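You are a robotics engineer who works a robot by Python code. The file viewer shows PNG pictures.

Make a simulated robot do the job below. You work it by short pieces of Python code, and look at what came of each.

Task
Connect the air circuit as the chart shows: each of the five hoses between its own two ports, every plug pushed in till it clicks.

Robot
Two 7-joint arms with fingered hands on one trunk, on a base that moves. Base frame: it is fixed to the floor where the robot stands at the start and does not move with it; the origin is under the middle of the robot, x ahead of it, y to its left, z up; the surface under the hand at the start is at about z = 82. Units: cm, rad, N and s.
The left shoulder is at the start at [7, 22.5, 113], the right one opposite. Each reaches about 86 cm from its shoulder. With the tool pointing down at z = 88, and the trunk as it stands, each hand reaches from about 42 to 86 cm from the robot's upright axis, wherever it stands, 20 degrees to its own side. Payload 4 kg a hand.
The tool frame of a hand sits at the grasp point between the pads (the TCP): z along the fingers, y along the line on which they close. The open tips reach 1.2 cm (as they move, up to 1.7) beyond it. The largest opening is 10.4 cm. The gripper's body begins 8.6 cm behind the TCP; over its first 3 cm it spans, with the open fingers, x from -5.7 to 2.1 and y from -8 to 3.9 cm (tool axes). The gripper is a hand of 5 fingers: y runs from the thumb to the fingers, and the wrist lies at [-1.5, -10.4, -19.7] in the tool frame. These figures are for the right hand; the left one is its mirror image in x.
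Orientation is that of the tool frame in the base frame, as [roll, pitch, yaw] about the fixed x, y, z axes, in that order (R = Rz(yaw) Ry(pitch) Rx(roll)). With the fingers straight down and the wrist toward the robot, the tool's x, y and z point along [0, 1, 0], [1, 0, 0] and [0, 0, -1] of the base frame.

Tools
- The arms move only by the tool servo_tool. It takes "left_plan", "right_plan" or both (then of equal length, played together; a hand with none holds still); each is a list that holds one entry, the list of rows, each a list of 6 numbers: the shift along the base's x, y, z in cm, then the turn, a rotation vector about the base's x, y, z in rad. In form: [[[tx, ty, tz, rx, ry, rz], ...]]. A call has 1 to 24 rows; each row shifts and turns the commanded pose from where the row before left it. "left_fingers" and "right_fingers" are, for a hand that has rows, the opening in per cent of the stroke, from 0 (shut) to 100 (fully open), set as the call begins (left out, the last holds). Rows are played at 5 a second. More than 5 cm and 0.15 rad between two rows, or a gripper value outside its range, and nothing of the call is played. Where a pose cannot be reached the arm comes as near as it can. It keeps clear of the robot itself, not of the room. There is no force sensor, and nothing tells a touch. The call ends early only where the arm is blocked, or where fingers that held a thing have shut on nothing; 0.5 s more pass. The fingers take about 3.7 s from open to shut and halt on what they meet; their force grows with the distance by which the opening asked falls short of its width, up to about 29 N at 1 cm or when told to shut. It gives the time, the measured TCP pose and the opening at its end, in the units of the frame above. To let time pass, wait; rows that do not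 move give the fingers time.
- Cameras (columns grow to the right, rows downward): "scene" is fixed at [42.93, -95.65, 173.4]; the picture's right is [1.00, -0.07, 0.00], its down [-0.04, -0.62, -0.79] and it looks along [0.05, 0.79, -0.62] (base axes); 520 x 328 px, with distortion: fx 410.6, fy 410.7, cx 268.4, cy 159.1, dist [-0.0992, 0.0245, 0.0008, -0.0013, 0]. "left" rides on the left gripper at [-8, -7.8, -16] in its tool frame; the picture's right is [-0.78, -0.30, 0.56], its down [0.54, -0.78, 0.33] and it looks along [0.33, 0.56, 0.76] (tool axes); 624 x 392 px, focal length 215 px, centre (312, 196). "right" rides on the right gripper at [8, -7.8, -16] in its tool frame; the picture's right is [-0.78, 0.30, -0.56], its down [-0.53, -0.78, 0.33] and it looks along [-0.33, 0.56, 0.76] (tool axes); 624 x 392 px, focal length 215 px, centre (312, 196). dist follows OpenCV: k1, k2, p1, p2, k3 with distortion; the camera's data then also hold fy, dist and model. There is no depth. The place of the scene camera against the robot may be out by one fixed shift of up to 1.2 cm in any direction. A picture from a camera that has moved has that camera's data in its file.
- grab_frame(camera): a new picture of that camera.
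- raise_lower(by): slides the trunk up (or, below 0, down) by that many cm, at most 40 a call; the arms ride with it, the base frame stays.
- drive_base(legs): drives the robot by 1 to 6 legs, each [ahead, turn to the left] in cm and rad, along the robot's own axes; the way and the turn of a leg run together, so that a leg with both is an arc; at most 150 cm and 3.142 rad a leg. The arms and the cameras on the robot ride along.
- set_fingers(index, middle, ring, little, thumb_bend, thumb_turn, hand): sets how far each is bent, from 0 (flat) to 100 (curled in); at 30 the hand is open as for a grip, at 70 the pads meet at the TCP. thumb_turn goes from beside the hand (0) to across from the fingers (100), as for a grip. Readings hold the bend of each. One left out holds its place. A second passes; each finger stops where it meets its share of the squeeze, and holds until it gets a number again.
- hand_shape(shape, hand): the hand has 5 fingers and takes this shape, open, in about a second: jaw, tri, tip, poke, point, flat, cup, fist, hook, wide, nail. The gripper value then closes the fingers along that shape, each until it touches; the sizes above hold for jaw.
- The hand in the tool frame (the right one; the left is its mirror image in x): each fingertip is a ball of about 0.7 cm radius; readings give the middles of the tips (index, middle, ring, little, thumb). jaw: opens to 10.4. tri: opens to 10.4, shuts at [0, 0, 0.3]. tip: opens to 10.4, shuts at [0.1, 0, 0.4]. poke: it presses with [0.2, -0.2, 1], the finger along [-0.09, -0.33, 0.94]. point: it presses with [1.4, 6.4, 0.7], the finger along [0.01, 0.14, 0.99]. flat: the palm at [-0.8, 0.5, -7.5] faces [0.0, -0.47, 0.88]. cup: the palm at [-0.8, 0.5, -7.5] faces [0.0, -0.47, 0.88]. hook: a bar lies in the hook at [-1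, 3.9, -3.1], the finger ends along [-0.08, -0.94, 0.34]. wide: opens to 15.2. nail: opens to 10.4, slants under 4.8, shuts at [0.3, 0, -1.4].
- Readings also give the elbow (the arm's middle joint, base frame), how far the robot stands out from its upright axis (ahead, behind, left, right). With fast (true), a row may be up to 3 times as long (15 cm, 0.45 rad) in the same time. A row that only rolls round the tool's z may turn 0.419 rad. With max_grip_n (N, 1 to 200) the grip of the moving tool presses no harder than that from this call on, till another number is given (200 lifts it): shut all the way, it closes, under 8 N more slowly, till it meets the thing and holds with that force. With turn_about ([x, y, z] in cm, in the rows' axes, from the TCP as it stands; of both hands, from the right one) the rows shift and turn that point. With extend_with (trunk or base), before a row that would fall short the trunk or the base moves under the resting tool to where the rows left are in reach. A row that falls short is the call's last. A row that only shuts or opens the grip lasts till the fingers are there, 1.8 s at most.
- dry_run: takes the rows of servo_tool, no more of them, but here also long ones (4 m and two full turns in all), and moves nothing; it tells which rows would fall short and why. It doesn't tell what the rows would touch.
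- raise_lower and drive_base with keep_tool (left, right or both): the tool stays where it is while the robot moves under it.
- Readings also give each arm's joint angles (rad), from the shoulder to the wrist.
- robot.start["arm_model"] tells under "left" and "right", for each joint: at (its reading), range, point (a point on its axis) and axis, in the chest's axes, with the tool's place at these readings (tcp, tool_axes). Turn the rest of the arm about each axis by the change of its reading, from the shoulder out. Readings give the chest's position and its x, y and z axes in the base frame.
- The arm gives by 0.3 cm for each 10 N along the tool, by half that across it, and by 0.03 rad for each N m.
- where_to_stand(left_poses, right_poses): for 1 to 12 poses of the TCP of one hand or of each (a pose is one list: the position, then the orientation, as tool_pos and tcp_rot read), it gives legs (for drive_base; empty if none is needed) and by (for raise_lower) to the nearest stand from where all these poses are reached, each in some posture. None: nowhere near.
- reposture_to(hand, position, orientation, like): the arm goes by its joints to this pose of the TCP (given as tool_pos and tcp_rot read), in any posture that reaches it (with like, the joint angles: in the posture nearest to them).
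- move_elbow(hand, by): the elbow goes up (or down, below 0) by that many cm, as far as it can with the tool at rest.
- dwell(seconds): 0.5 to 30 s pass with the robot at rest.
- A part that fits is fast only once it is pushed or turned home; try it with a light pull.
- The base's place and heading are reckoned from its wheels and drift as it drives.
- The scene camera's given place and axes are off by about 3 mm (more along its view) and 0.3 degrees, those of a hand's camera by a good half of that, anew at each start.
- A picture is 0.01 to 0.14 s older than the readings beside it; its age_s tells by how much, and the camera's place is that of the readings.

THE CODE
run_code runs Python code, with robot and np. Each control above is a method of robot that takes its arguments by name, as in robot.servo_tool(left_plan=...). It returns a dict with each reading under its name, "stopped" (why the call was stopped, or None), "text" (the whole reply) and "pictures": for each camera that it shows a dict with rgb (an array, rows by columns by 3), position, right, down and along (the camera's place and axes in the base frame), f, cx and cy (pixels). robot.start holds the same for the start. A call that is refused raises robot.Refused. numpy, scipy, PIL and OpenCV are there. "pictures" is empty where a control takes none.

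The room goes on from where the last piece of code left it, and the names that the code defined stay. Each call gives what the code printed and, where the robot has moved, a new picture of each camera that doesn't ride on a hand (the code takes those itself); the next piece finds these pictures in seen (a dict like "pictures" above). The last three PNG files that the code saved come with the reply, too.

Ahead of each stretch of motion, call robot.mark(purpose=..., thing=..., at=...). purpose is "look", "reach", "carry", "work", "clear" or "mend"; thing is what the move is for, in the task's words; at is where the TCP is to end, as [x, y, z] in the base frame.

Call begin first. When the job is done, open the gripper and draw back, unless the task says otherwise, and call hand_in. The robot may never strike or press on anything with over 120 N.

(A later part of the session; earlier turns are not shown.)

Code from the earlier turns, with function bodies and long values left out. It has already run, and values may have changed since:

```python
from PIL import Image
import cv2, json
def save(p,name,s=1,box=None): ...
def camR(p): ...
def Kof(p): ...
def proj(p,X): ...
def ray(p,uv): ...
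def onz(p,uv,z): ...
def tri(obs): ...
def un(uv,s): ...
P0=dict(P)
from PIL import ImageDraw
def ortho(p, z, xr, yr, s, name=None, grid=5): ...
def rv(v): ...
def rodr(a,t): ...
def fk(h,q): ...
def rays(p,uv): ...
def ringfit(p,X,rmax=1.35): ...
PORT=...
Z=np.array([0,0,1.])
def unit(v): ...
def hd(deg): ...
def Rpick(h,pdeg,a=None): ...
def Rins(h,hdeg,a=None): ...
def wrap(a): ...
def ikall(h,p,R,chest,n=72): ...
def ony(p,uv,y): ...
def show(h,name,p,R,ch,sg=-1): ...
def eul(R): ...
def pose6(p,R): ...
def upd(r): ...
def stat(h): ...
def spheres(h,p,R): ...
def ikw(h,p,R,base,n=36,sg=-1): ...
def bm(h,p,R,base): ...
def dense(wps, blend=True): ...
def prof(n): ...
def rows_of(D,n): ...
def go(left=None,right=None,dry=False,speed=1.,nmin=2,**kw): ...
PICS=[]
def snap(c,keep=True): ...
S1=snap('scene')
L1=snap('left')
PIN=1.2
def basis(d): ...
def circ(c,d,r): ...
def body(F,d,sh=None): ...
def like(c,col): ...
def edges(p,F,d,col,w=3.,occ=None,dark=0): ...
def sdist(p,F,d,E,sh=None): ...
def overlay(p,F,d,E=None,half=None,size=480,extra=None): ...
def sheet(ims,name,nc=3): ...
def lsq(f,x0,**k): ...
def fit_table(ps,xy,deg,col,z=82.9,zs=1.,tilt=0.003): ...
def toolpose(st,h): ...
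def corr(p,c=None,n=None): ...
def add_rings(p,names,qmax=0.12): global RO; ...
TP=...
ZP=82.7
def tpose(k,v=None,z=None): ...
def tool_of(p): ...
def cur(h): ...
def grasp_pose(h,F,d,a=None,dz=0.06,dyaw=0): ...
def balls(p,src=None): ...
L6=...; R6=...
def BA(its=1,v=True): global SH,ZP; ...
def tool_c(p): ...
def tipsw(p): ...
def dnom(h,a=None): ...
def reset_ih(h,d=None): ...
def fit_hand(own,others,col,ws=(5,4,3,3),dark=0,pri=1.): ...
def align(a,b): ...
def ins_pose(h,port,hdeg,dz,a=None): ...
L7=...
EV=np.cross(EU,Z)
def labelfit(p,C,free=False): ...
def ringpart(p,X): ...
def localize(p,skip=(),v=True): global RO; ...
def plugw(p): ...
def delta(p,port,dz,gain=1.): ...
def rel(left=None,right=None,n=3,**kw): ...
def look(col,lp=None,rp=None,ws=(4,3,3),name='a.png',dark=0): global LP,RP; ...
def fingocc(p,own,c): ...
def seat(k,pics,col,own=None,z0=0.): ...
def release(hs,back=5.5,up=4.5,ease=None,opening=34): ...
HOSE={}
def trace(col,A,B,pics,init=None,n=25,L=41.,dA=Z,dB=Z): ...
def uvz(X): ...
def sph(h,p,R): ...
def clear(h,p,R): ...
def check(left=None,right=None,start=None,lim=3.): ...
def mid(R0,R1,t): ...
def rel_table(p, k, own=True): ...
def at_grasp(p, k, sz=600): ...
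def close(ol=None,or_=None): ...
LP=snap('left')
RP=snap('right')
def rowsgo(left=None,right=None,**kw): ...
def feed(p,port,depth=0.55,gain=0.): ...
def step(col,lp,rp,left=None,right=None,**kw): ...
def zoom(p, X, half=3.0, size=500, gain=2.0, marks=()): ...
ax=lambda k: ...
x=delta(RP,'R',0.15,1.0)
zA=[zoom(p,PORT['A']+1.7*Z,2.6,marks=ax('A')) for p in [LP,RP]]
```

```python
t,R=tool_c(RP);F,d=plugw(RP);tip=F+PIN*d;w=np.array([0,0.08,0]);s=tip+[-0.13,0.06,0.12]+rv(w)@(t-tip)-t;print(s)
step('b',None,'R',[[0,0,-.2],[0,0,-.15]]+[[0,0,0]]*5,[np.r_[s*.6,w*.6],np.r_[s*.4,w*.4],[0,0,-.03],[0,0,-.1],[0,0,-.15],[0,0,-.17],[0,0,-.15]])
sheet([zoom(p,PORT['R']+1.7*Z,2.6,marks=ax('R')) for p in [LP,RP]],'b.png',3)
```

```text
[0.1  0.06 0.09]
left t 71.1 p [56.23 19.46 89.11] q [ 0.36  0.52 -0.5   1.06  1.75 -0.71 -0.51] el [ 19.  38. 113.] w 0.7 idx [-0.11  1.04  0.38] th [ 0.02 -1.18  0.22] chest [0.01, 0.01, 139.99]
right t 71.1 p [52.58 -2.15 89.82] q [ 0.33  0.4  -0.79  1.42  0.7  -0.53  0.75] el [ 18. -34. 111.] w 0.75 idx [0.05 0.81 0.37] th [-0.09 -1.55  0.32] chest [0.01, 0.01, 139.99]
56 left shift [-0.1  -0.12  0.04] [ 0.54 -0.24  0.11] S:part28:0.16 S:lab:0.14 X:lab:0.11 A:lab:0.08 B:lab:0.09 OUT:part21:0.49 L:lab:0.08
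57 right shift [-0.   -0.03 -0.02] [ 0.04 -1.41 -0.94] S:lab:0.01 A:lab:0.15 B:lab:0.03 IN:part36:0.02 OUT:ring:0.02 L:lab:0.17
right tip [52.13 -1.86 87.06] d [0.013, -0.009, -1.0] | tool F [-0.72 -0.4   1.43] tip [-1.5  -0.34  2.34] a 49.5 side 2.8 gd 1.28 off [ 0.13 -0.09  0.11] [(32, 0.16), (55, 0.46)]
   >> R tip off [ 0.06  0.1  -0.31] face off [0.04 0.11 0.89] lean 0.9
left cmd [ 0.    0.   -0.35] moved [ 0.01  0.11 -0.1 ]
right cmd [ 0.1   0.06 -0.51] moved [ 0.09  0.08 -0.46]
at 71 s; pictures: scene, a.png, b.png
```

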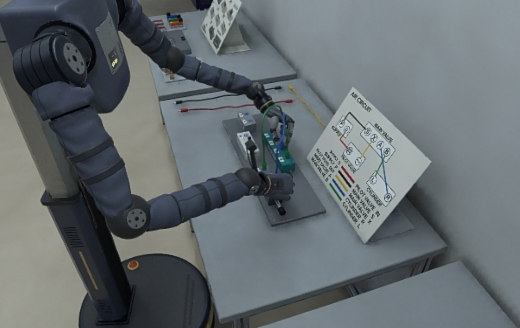

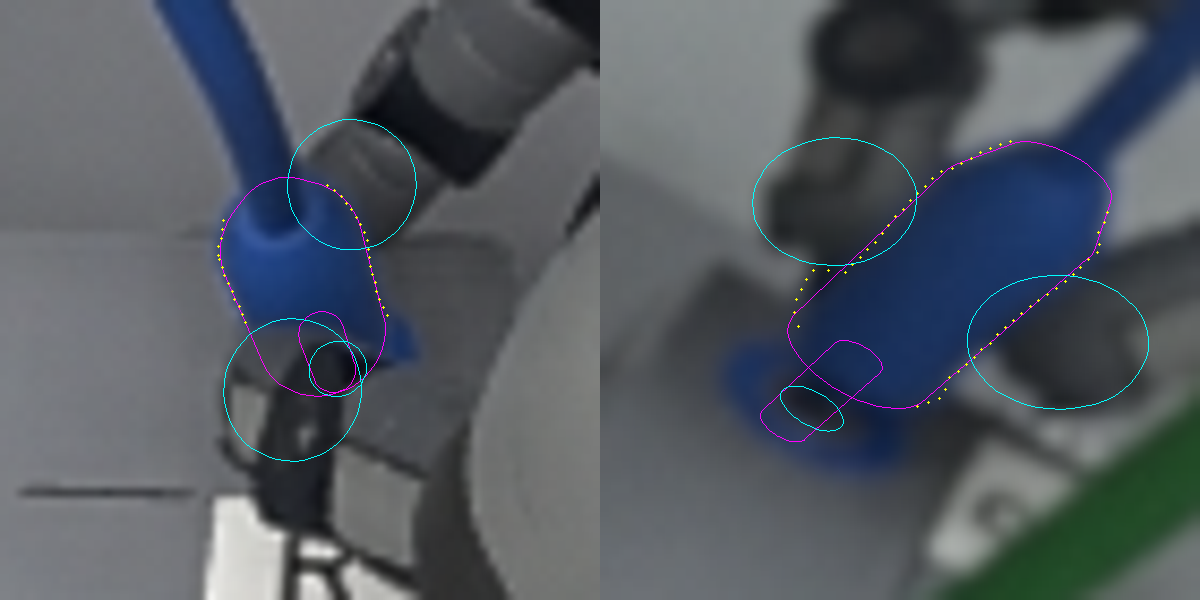

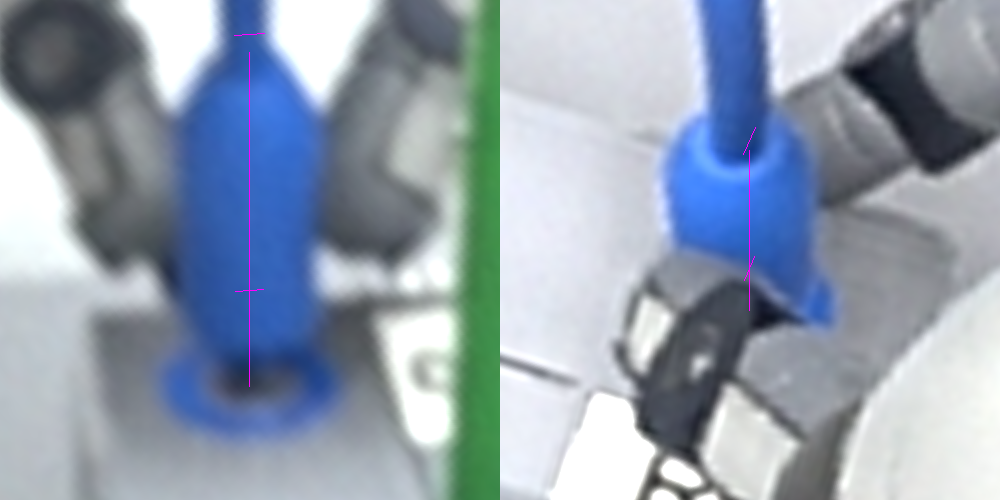

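```python
step('b',None,'R',None,[[0,-.04,-.15],[0,0,-.15],[0,0,-.15]])
sheet([zoom(p,PORT['R']+1.7*Z,2.6,marks=ax('R')) for p in [LP,RP]],'b.png',3)
```

```text
right t 72.2 p [52.56 -2.29 89.39] q [ 0.33  0.39 -0.8   1.41  0.7  -0.52  0.74] el [ 18. -34. 111.] w 0.53 idx [0.05 0.81 0.37] th [-0.01 -1.39  0.18] chest [0.03, 0.01, 139.99]
58 left shift [-0.1  -0.11  0.05] [ 0.48 -0.24  0.04] S:part30:0.26 S:lab:0.17 X:lab:0.14 A:lab:0.02 B:lab:0.10 OUT:part21:0.43 L:lab:0.10
59 right shift [0.02 0.08 0.05] [ 0.06  0.06 -0.45] S:lab:0.11 A:lab:0.07 B:lab:0.03 IN:part33:0.03 OUT:ring:0.10 L:lab:0.07
right tip [52.06 -1.89 86.72] d [-0.036, -0.032, -0.999] | tool F [-0.71 -0.41  1.42] tip [-1.51 -0.41  2.31] a 48.1 side -0.2 gd 1.34 off [ 0.16 -0.11  0.15] [(30, 0.13), (51, 0.36)]
   >> R tip off [-0.02  0.07 -0.65] face off [0.02 0.11 0.55] lean 2.8
right cmd [ 0.   -0.04 -0.45] moved [-0.02 -0.01 -0.36]
at 72 s; pictures: scene, a.png, b.png
```

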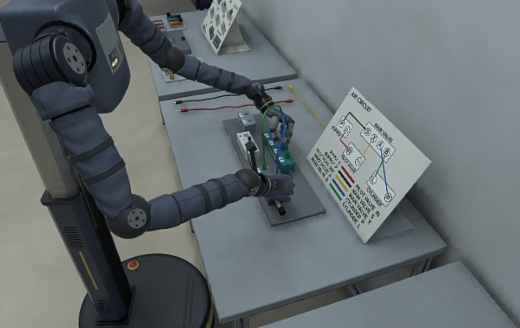

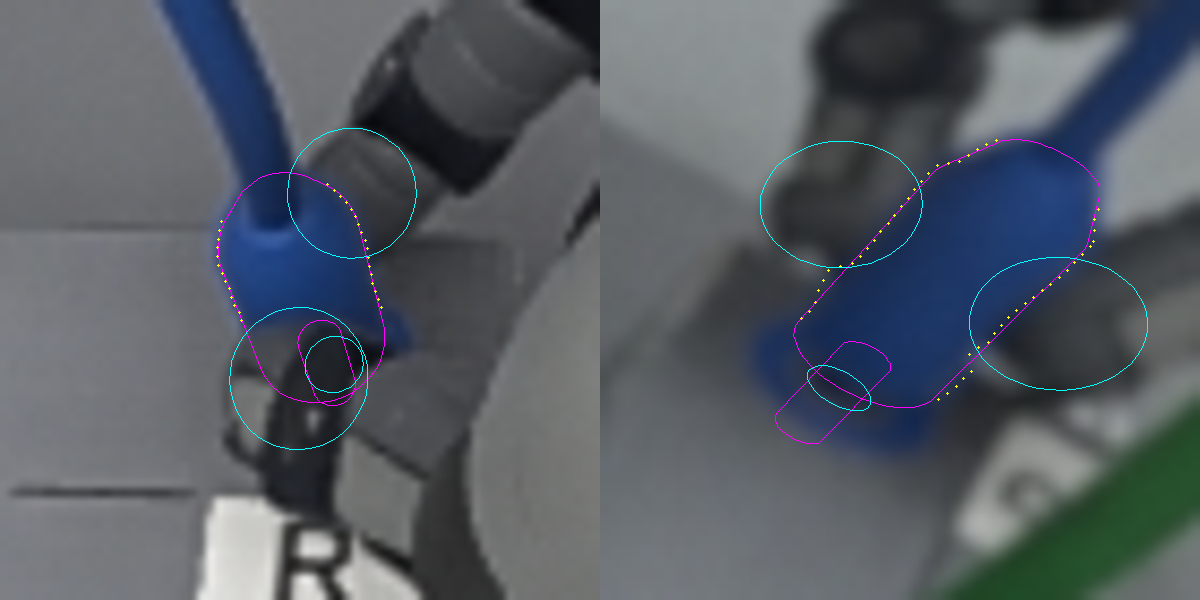

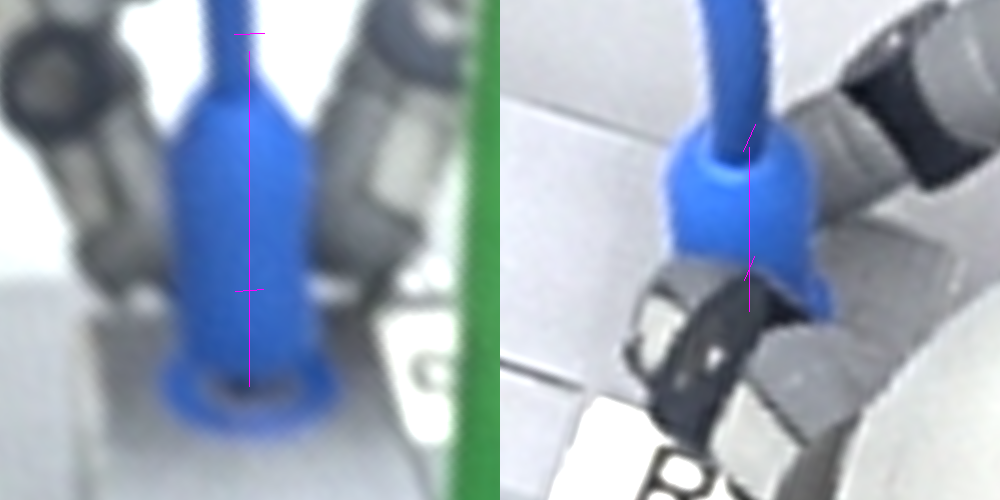

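```python
step('b',None,'R',None,[[-.03,-.04,-.25],[0,0,-.25],[0,0,-.25],[0,0,-.15]])
zR=[zoom(p,PORT['R']+1.7*Z,2.6,marks=ax('R')) for p in [LP,RP]];sheet(zR,'b.png',3)
```

```text
right t 73.5 p [52.79 -2.46 89.1 ] q [ 0.34  0.39 -0.81  1.38  0.73 -0.49  0.72] el [ 19. -34. 111.] w 0.6 idx [0.05 0.81 0.37] th [ 0.2  -1.36  0.09] chest [-0.1, 0.03, 139.99]
60 left shift [-0.04 -0.04  0.05] [ 0.28 -0.59  0.07] S:part28:0.14 S:lab:0.17 X:lab:0.12 B:lab:0.12 OUT:part21:0.44 L:lab:0.15
61 right shift [-0.11  0.15  0.03] [ 0.03  0.59 -1.16] S:lab:0.08 A:lab:0.06 B:lab:0.08 IN:part33:0.04 OUT:ring:0.08 L:lab:0.12
right tip [52.03 -1.98 86.49] d [-0.081, -0.053, -0.995] | tool F [-0.65 -0.49  1.36] tip [-1.47 -0.55  2.23] a 46.7 side -3.0 gd 1.36 off [ 0.16 -0.14  0.14] [(30, 0.19), (31, 0.18)]
   >> R tip off [-0.05 -0.03 -0.87] face off [0.05 0.04 0.32] lean 5.5
right cmd [-0.03 -0.04 -0.9 ] moved [ 0.1  -0.09 -0.31]
at 73 s; pictures: scene, a.png, b.png
```

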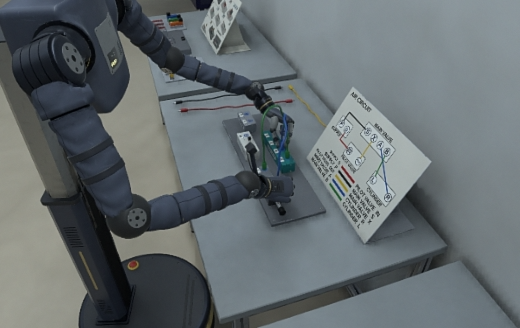

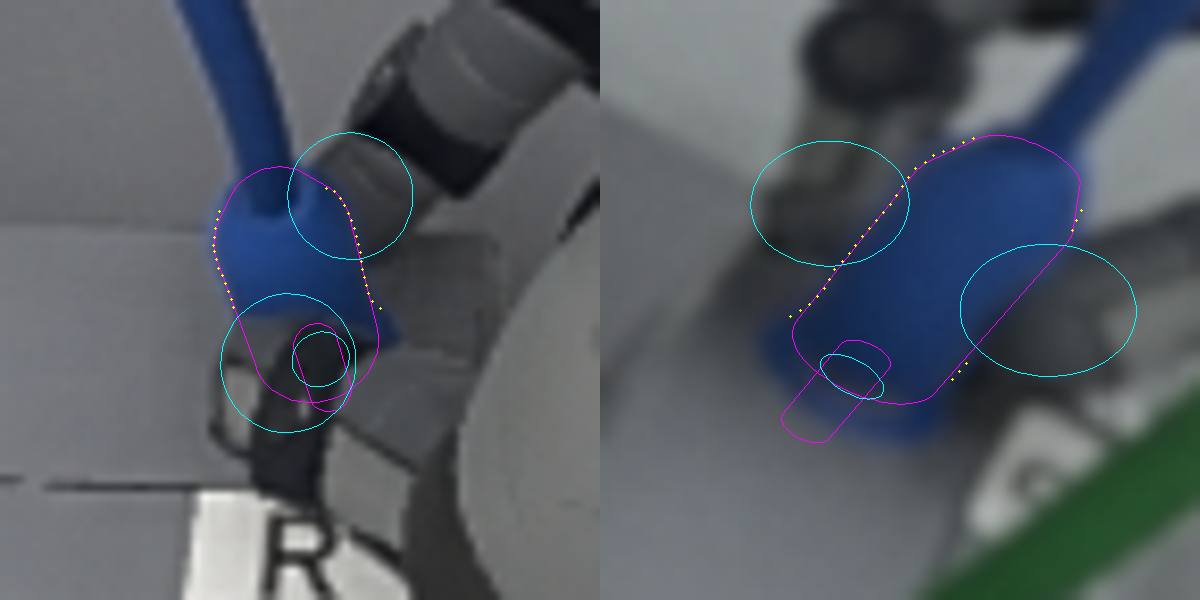

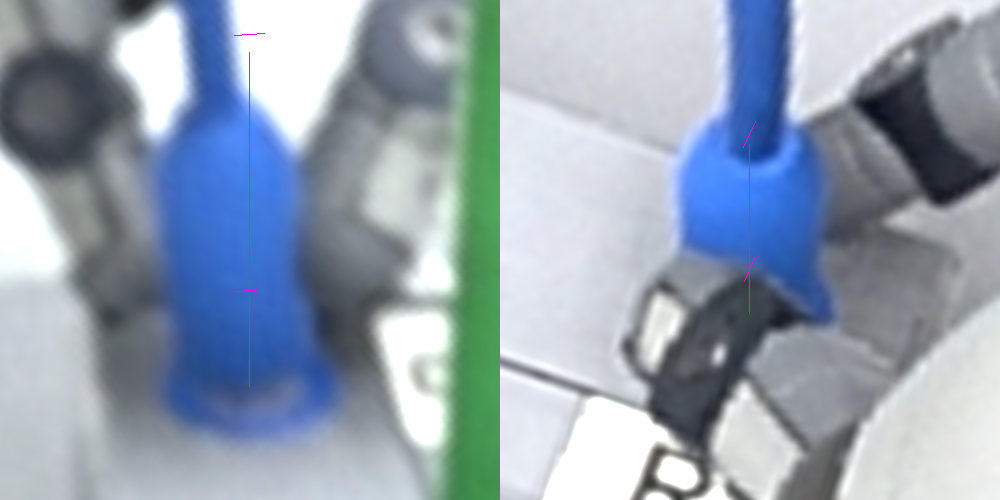

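```python
step('b',None,'R',None,[[-.15,-.05,.1],[-.12,-.04,0],[-.06,-.02,0]])
zR=[zoom(p,PORT['R']+1.7*Z,2.6,marks=ax('R')) for p in [LP,RP]];sheet(zR,'b.png',3)
```

```text
right t 74.4 p [52.49 -2.53 89.04] q [ 0.33  0.4  -0.8   1.39  0.72 -0.49  0.73] el [ 19. -34. 111.] w 0.59 idx [0.05 0.81 0.37] th [ 0.2  -1.36  0.09] chest [-0.01, 0.0, 140.04]
62 left shift [-0.01 -0.04 -0.07] [ 0.86  0.01 -0.73] S:part28:0.12 S:lab:0.07 X:lab:0.07 B:lab:0.15 OUT:part21:0.22 L:lab:0.13
63 right shift [0.09 0.16 0.09] [-0.27 -0.76 -1.38] S:lab:0.17 A:lab:0.11 B:lab:0.16 IN:part31:0.05 OUT:ring:0.07 L:lab:0.19 R:lab:0.14
right tip [52.05 -2.09 86.5 ] d [-0.059, -0.052, -0.997] | tool F [-0.66 -0.42  1.33] tip [-1.48 -0.46  2.21] a 46.7 side -1.9 gd 1.34 off [ 0.14 -0.1   0.13] [(31, 0.3), (33, 0.11)]
   >> R tip off [-0.03 -0.13 -0.86] face off [ 0.04 -0.07  0.33] lean 4.5
right cmd [-0.33 -0.11  0.1 ] moved [-0.09 -0.08  0.  ]
at 74 s; pictures: scene, a.png, b.png
```

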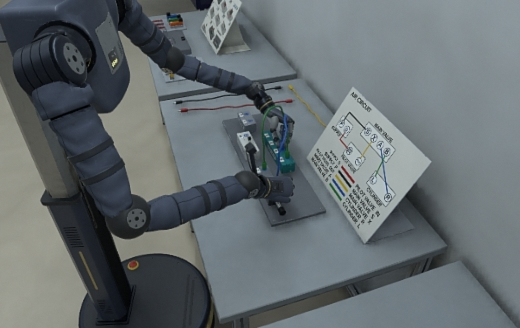

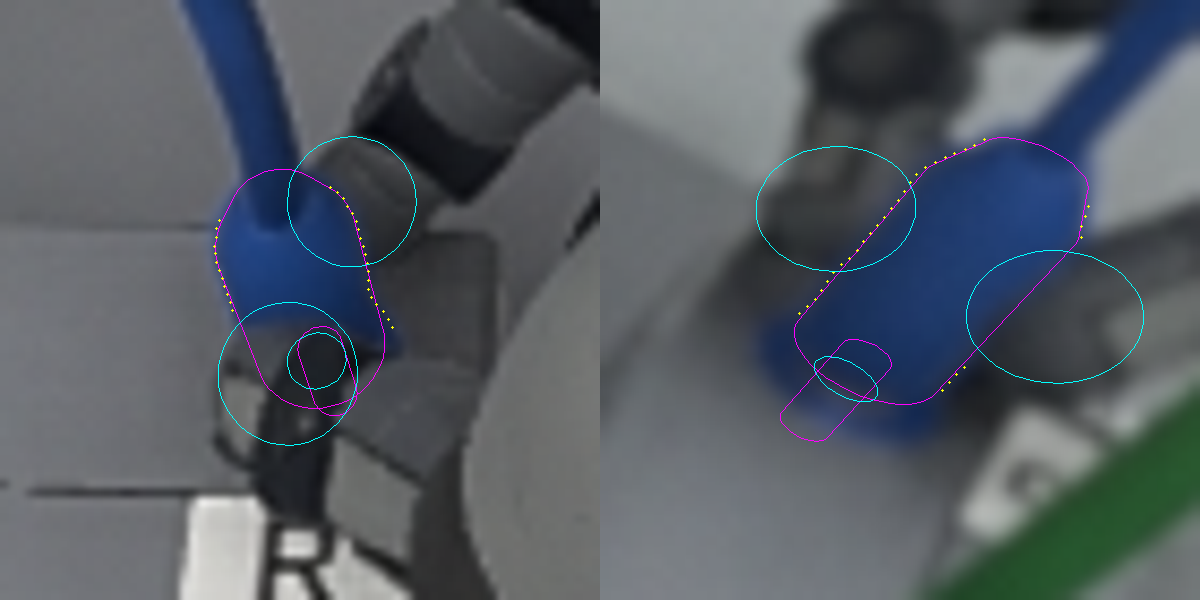

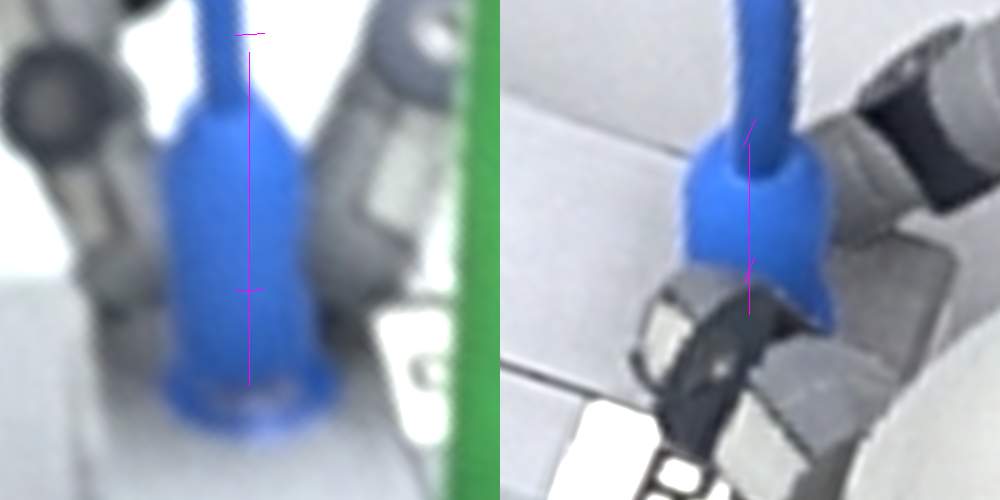

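```python
step('b',None,'R',None,[[-.04,0.02,-.15],[-.03,0.02,-.15],[0,0,-.1]])
zR=[zoom(p,PORT['R']+1.7*Z,2.6,marks=ax('R')) for p in [LP,RP]];sheet(zR,'b.png',3)
```

```text
right t 75.2 p [52.42 -2.39 88.72] q [ 0.33  0.39 -0.81  1.38  0.72 -0.48  0.72] el [ 18. -34. 111.] w 0.59 idx [0.05 0.81 0.37] th [ 0.06 -1.4   0.13] chest [-0.01, 0.02, 140.04]
64 left shift [-0.01 -0.04 -0.07] [ 0.94  0.16 -0.6 ] S:part29:0.11 S:lab:0.10 X:lab:0.07 B:lab:0.16 OUT:part21:0.19 L:lab:0.09
65 right shift [0.09 0.03 0.01] [-0.01  0.19  2.38] S:lab:0.12 A:lab:0.04 B:lab:0.11 IN:part32:0.04 OUT:ring:0.04 L:lab:0.06 R:lab:0.11
right tip [52.21 -2.2  86.06] d [0.011, -0.086, -0.996] | tool F [-0.75 -0.27  1.32] tip [-1.6  -0.23  2.16] a 44.7 side 1.9 gd 1.32 off [ 0.14 -0.02  0.14] [(34, 0.32), (55, 0.28)]
   >> R tip off [ 0.13 -0.24 -1.31] face off [ 0.11 -0.14 -0.11] lean 5.0
right cmd [-0.07  0.04 -0.4 ] moved [-0.08  0.01 -0.4 ]
at 75 s; pictures: scene, a.png, b.png
```

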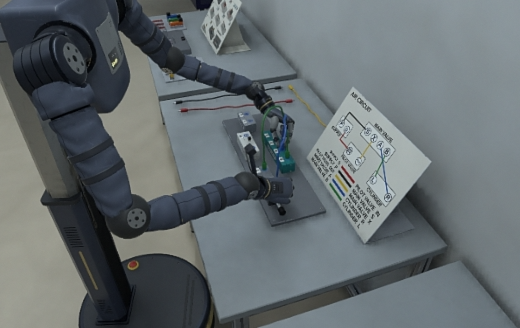

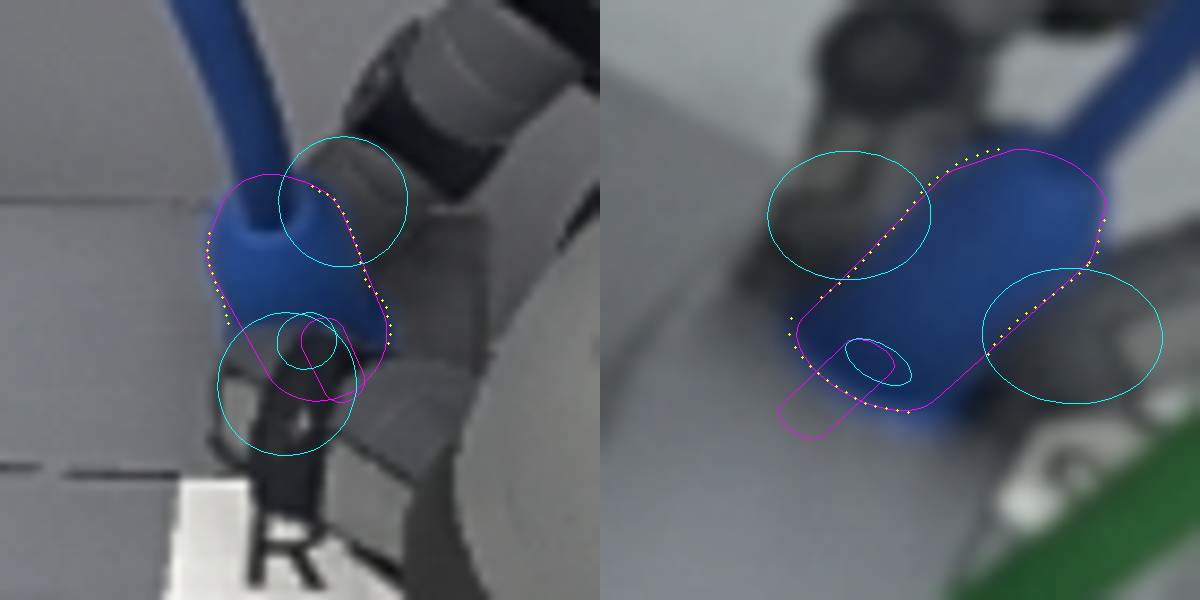

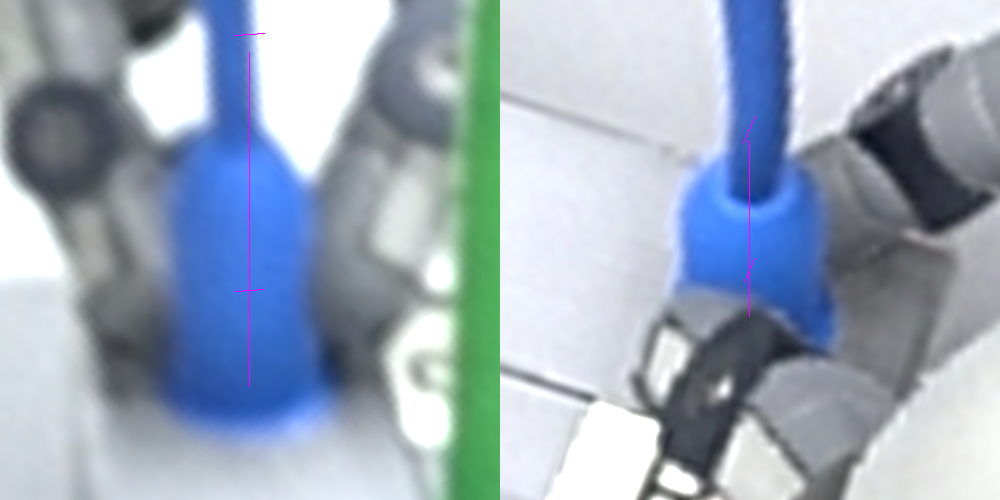

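```python
step('b',None,'R',None,[[.1,0.03,.35],[.1,0.03,.35],[.1,0.02,.25],[0.03,0,.2]])
sheet(zR+[zoom(p,PORT['R']+1.7*Z,2.6,marks=ax('R')) for p in [LP,RP]],'b.png',2)
```

```text
right t 76.4 p [52.39 -2.35 88.85] q [ 0.33  0.39 -0.8   1.4   0.7  -0.51  0.73] el [ 18. -34. 111.] w 0.52 idx [0.05 0.81 0.37] th [-0.22 -1.41  0.26] chest [0.08, -0.02, 140.05]
66 left shift [ 0.01 -0.2  -0.01] [ 0.22 -0.43 -0.42] S:part30:0.17 S:lab:0.11 X:lab:0.13 B:lab:0.12 OUT:part20:0.31 L:lab:0.11
67 right shift [0.06 0.13 0.08] [-0.35  0.17 -0.3 ] S:lab:0.16 A:lab:0.05 B:lab:0.18 IN:part32:0.10 OUT:ring:0.15 L:lab:0.19 R:lab:0.24
right tip [52.17 -2.37 86.06] d [0.039, -0.149, -0.988] | tool F [-1.06 -0.26  1.32] tip [-1.95 -0.17  2.12] a 41.6 side 4.2 gd 1.40 off [ 0.07 -0.06  0.08] [(35, 0.33), (46, 0.26)]
   >> R tip off [ 0.09 -0.42 -1.3 ] face off [ 0.05 -0.24 -0.12] lean 8.8
right cmd [0.33 0.08 1.15] moved [-0.06  0.15  0.2 ]
at 76 s; pictures: scene, a.png, b.png
```

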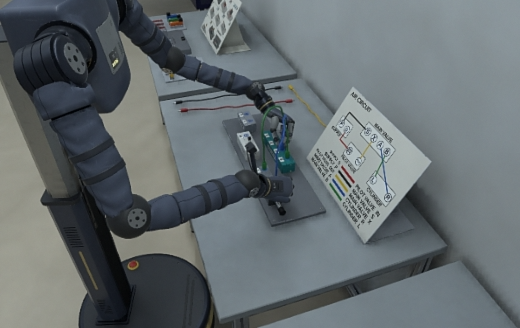

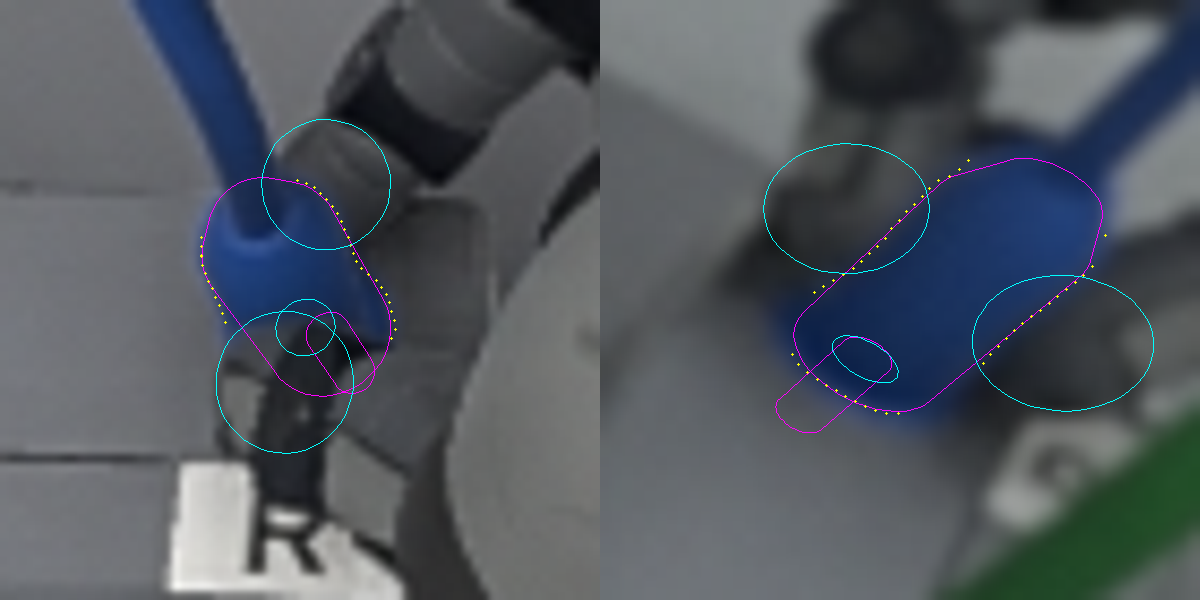

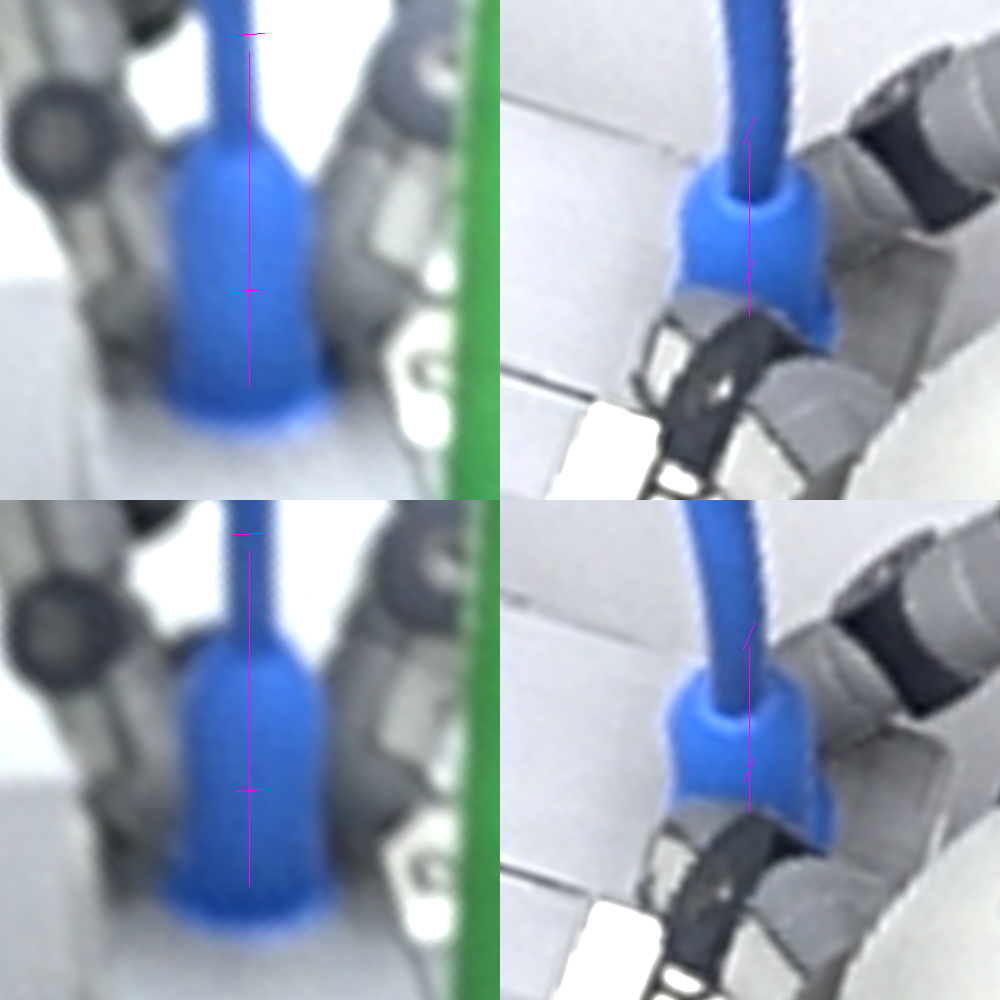

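```python
robot.mark(purpose='clear',thing='blue hose',at=[56.5,25,93.5])
release(['left','right'],ease={'right':-0.2})
LP=localize(snap('left'));RP=localize(snap('right'));SP=snap('scene')
ax0=lambda k:[[PORT[k],PORT[k]+4*Z]]+[[PORT[k]+z*Z-.15*EV,PORT[k]+z*Z+.15*EV] for z in [2.9]]
sheet([zoom(p,PORT[k]+1.5*Z,2.3,size=380,gain=1.6,marks=ax0(k)) for p in [LP,RP] for k in 'ABLR'],'a.png',4)
sheet([Image.fromarray(p['rgb']).resize((1092,686),Image.BICUBIC) for p in [LP,RP]],'b.png',1);save(SP,'c.png',6,(160,70,360,240))
HOSE['g']=trace('g',PORT['B']+3*Z,PORT['L']+3*Z,[LP,RP,SP],init=HOSE['g'])
HOSE['b']=trace('b',PORT['A']+3*Z,PORT['R']+3*Z,[LP,RP,SP])
```

```text
left t 78.6 p [56.71 24.85 93.61] q [ 0.36  0.64 -0.45  1.12  1.78 -0.8  -0.45] el [ 18.  42. 115.] w 3.53 idx [-0.04  2.53  0.41] th [-0.01 -2.61  0.31] chest [0.07, -0.06, 140.08]
right t 78.6 p [52.77 -7.86 93.38] q [ 0.34  0.56 -0.76  1.55  0.84 -0.58  0.72] el [ 18. -39. 114.] w 3.56 idx [-0.03  2.49  0.41] th [-0.1  -2.54  0.35] chest [0.07, -0.06, 140.08]
68 left shift [-0.04 -0.15  0.02] [ 0.48 -1.93 -1.07] S:part36:0.29 S:lab:0.15 X:lab:0.11 A:lab:0.06 B:lab:0.14 OUT:ring:0.28 L:lab:0.07 R:lab:0.17
69 right shift [0.13 0.09 0.05] [-0.31 -0.32 -0.52] X:ring:0.11 X:lab:0.10 A:lab:0.08 B:lab:0.10 IN:part32:0.01 OUT:ring:0.03 L:lab:0.10 R:lab:0.07
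g len 41.6 res 0.3 [[57.3, 14.0, 90.4], [57.2, 14.3, 93.8], [56.9, 14.3, 97.3], [56.2, 15.0, 100.6], [55.2, 16.0, 104.0], [53.8, 15.4, 107.0], [51.9, 13.0, 108.2], [49.8, 10.7, 107.0], [48.7, 9.6, 104.0], [48.6, 9.6, 100.6], [48.8, 9.1, 97.2], [49.1, 8.3, 93.8], [49.2, 8.6, 90.4]]
b len 41.6 res 0.06 [[56.0, 18.8, 90.4], [56.1, 18.6, 93.8], [56.2, 18.0, 97.2], [56.4, 16.9, 100.5], [56.4, 14.9, 103.3], [55.8, 12.2, 105.3], [55.2, 8.8, 105.8], [54.7, 5.5, 105.0], [53.8, 2.8, 103.0], [52.7, 0.9, 100.4], [52.2, -0.4, 97.2], [52.2, -1.3, 93.8], [52.1, -2.0, 90.4]]
at 79 s; pictures: scene, a.png, b.png, c.png
```

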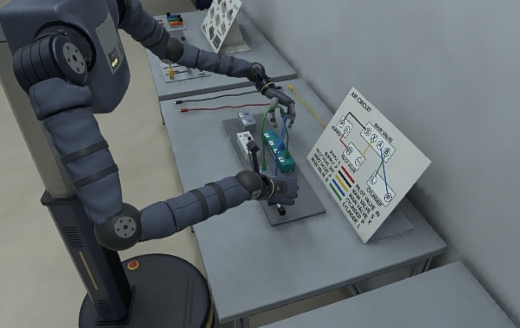

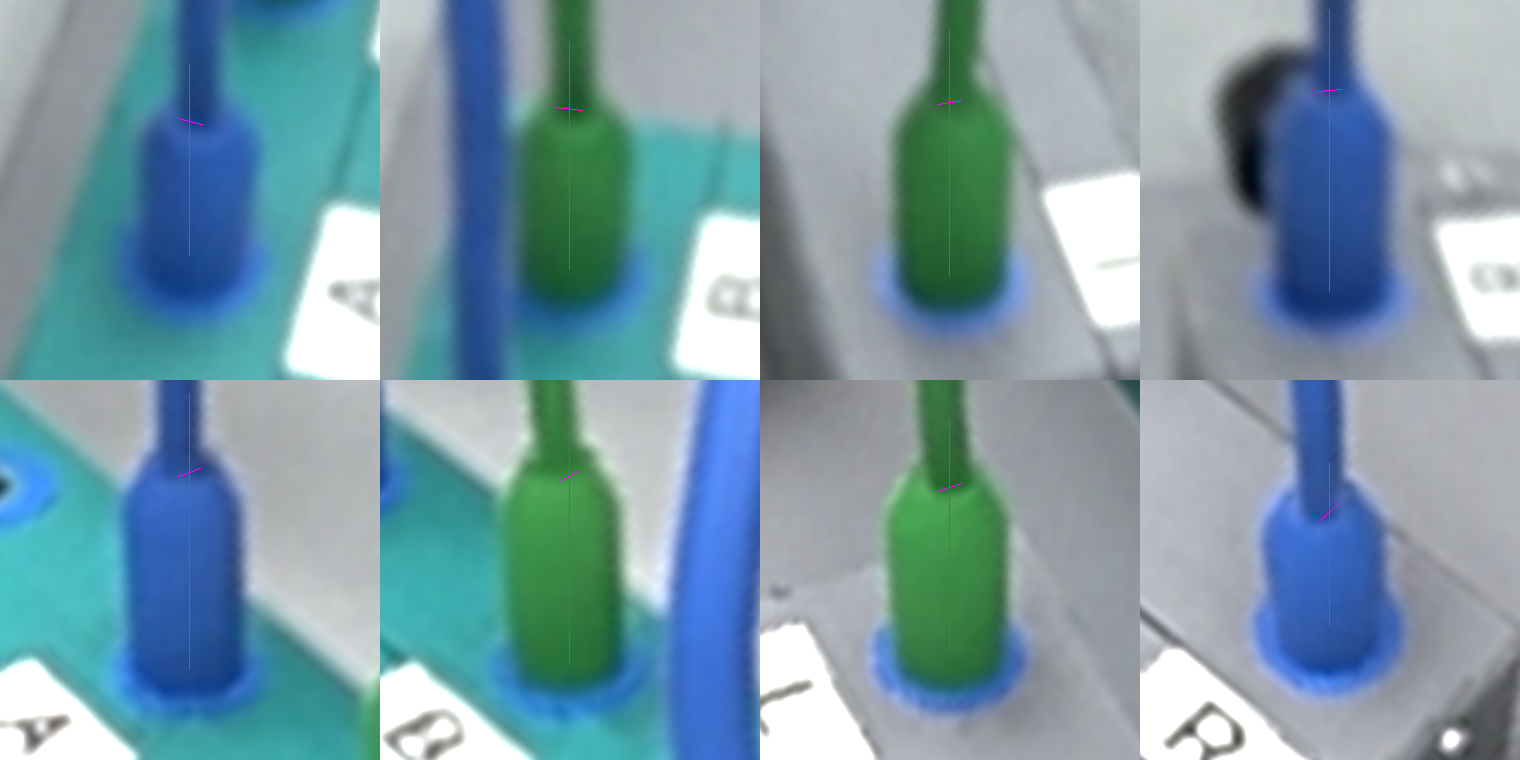

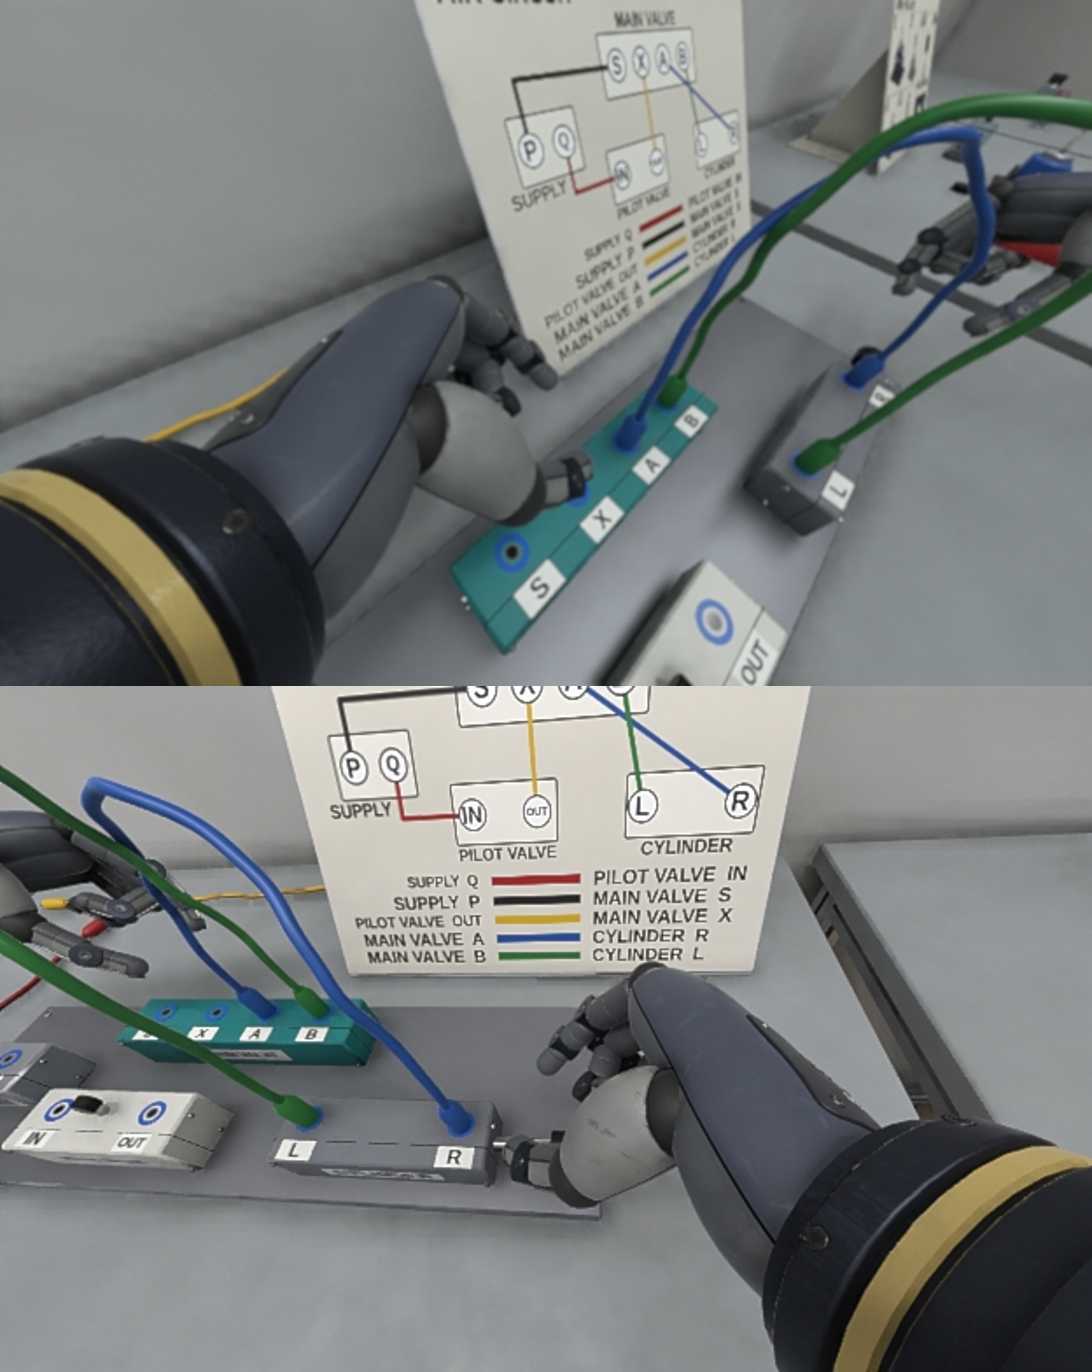

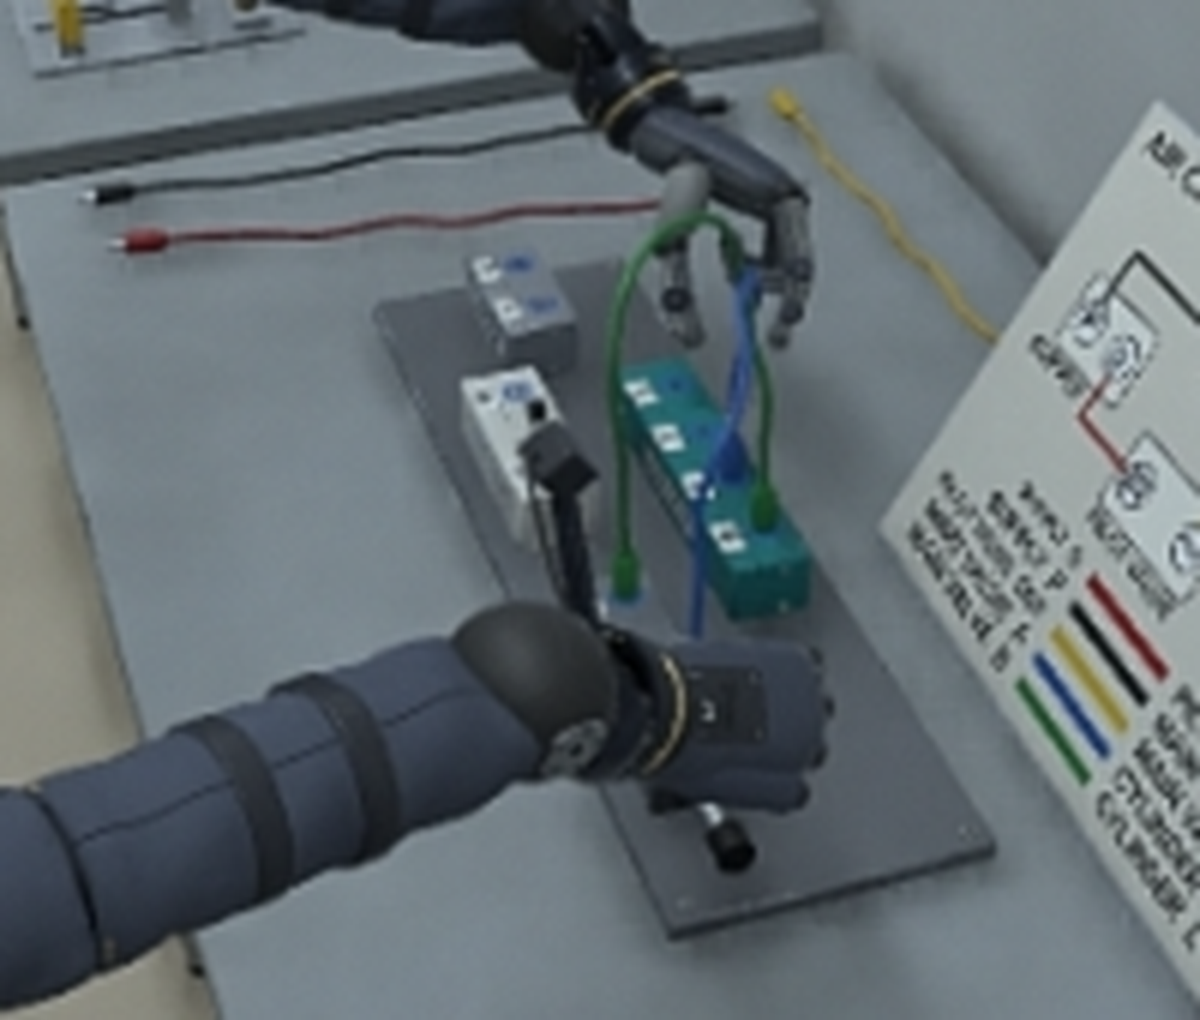

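```python
cS=corr(S1)
for uv in [(578,697),(492,372)]: print('floor',onz(cS,un(uv,3),0))
for uv in [(480,303),(660,952),(1340,737),(905,237),(478,293),(890,220)]: X=onz(cS,un(uv,3),82.13);print('corner',X,uvz(X))
for k,uvs in dict(r1=[(551,330)],k1=[(537,307)],k2=[(833,264)],r2=[(866,303)],y2=[(873,264)]).items(): print(k,onz(cS,un(uvs[0],3),ZP))
x,i1=fit_table([corr(p) for p in [L7,PICS[45],L6,P0['right']]],(79,28.5),-76,'y',z=ZP,zs=.02);TP['y1']=x[[0,1,3]]
x,i2=fit_table([corr(p) for p in [L6,L1]],(63,59.8),8,'r',z=ZP,zs=.02);TP['r2']=x[[0,1,3]]
sheet(i1+i2,'a.png',3)
im=np.clip(S1['rgb'].astype(float)*1.6,0,255).astype(np.uint8);Image.fromarray(im).crop((100,60,280,328)).resize((810,1206),Image.BICUBIC).save('b.png')
sheet([Image.fromarray(np.clip(p['rgb']*1.7,0,255).astype(np.uint8)).crop(b).resize((780,520),Image.BICUBIC) for p,b in [(R6,(30,80,210,200)),(PICS[42],(474,90,624,190)),(PICS[34],(20,50,200,170)),(PICS[68],(474,90,624,190))]],'c.png',2)
```

```text
floor [11.99 61.22  0.  ]
floor [-18.6 173.3   0. ]
corner [ 6.35 64.88 82.13] [[ 65.58 -26.35  82.13]]
corner [ 35.36 -41.03  82.13] [[-44.23 -26.48  82.13]]
corner [100.16 -23.25  82.13] [[-44.28  40.72  82.13]]
corner [71.54 81.64 82.13] [[64.44 40.96 82.13]]
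corner [ 5.62 67.9  82.13] [[ 68.68 -26.25  82.13]]
corner [69.88 87.81 82.13] [[70.83 40.99 82.13]]
r1 [17.81 55.25 82.85]
k1 [15.15 61.84 82.85]
k2 [59.09 71.94 82.85]
r2 [62.87 59.87 82.85]
y2 [65.21 71.59 82.85]
y c [79.34 28.59 82.84] deg -72.9 tilt 0.0 [(56, -0.33, 0.27), (57, -0.41, 0.31), (34, -0.44, 0.34), (34, -0.43, 0.28)]
r c [63.1  59.72 82.85] deg 6.7 tilt -0.0 [(49, -0.04, 0.13), (27, -0.17, 0.15)]
at 79 s; pictures: a.png, b.png, c.png
```

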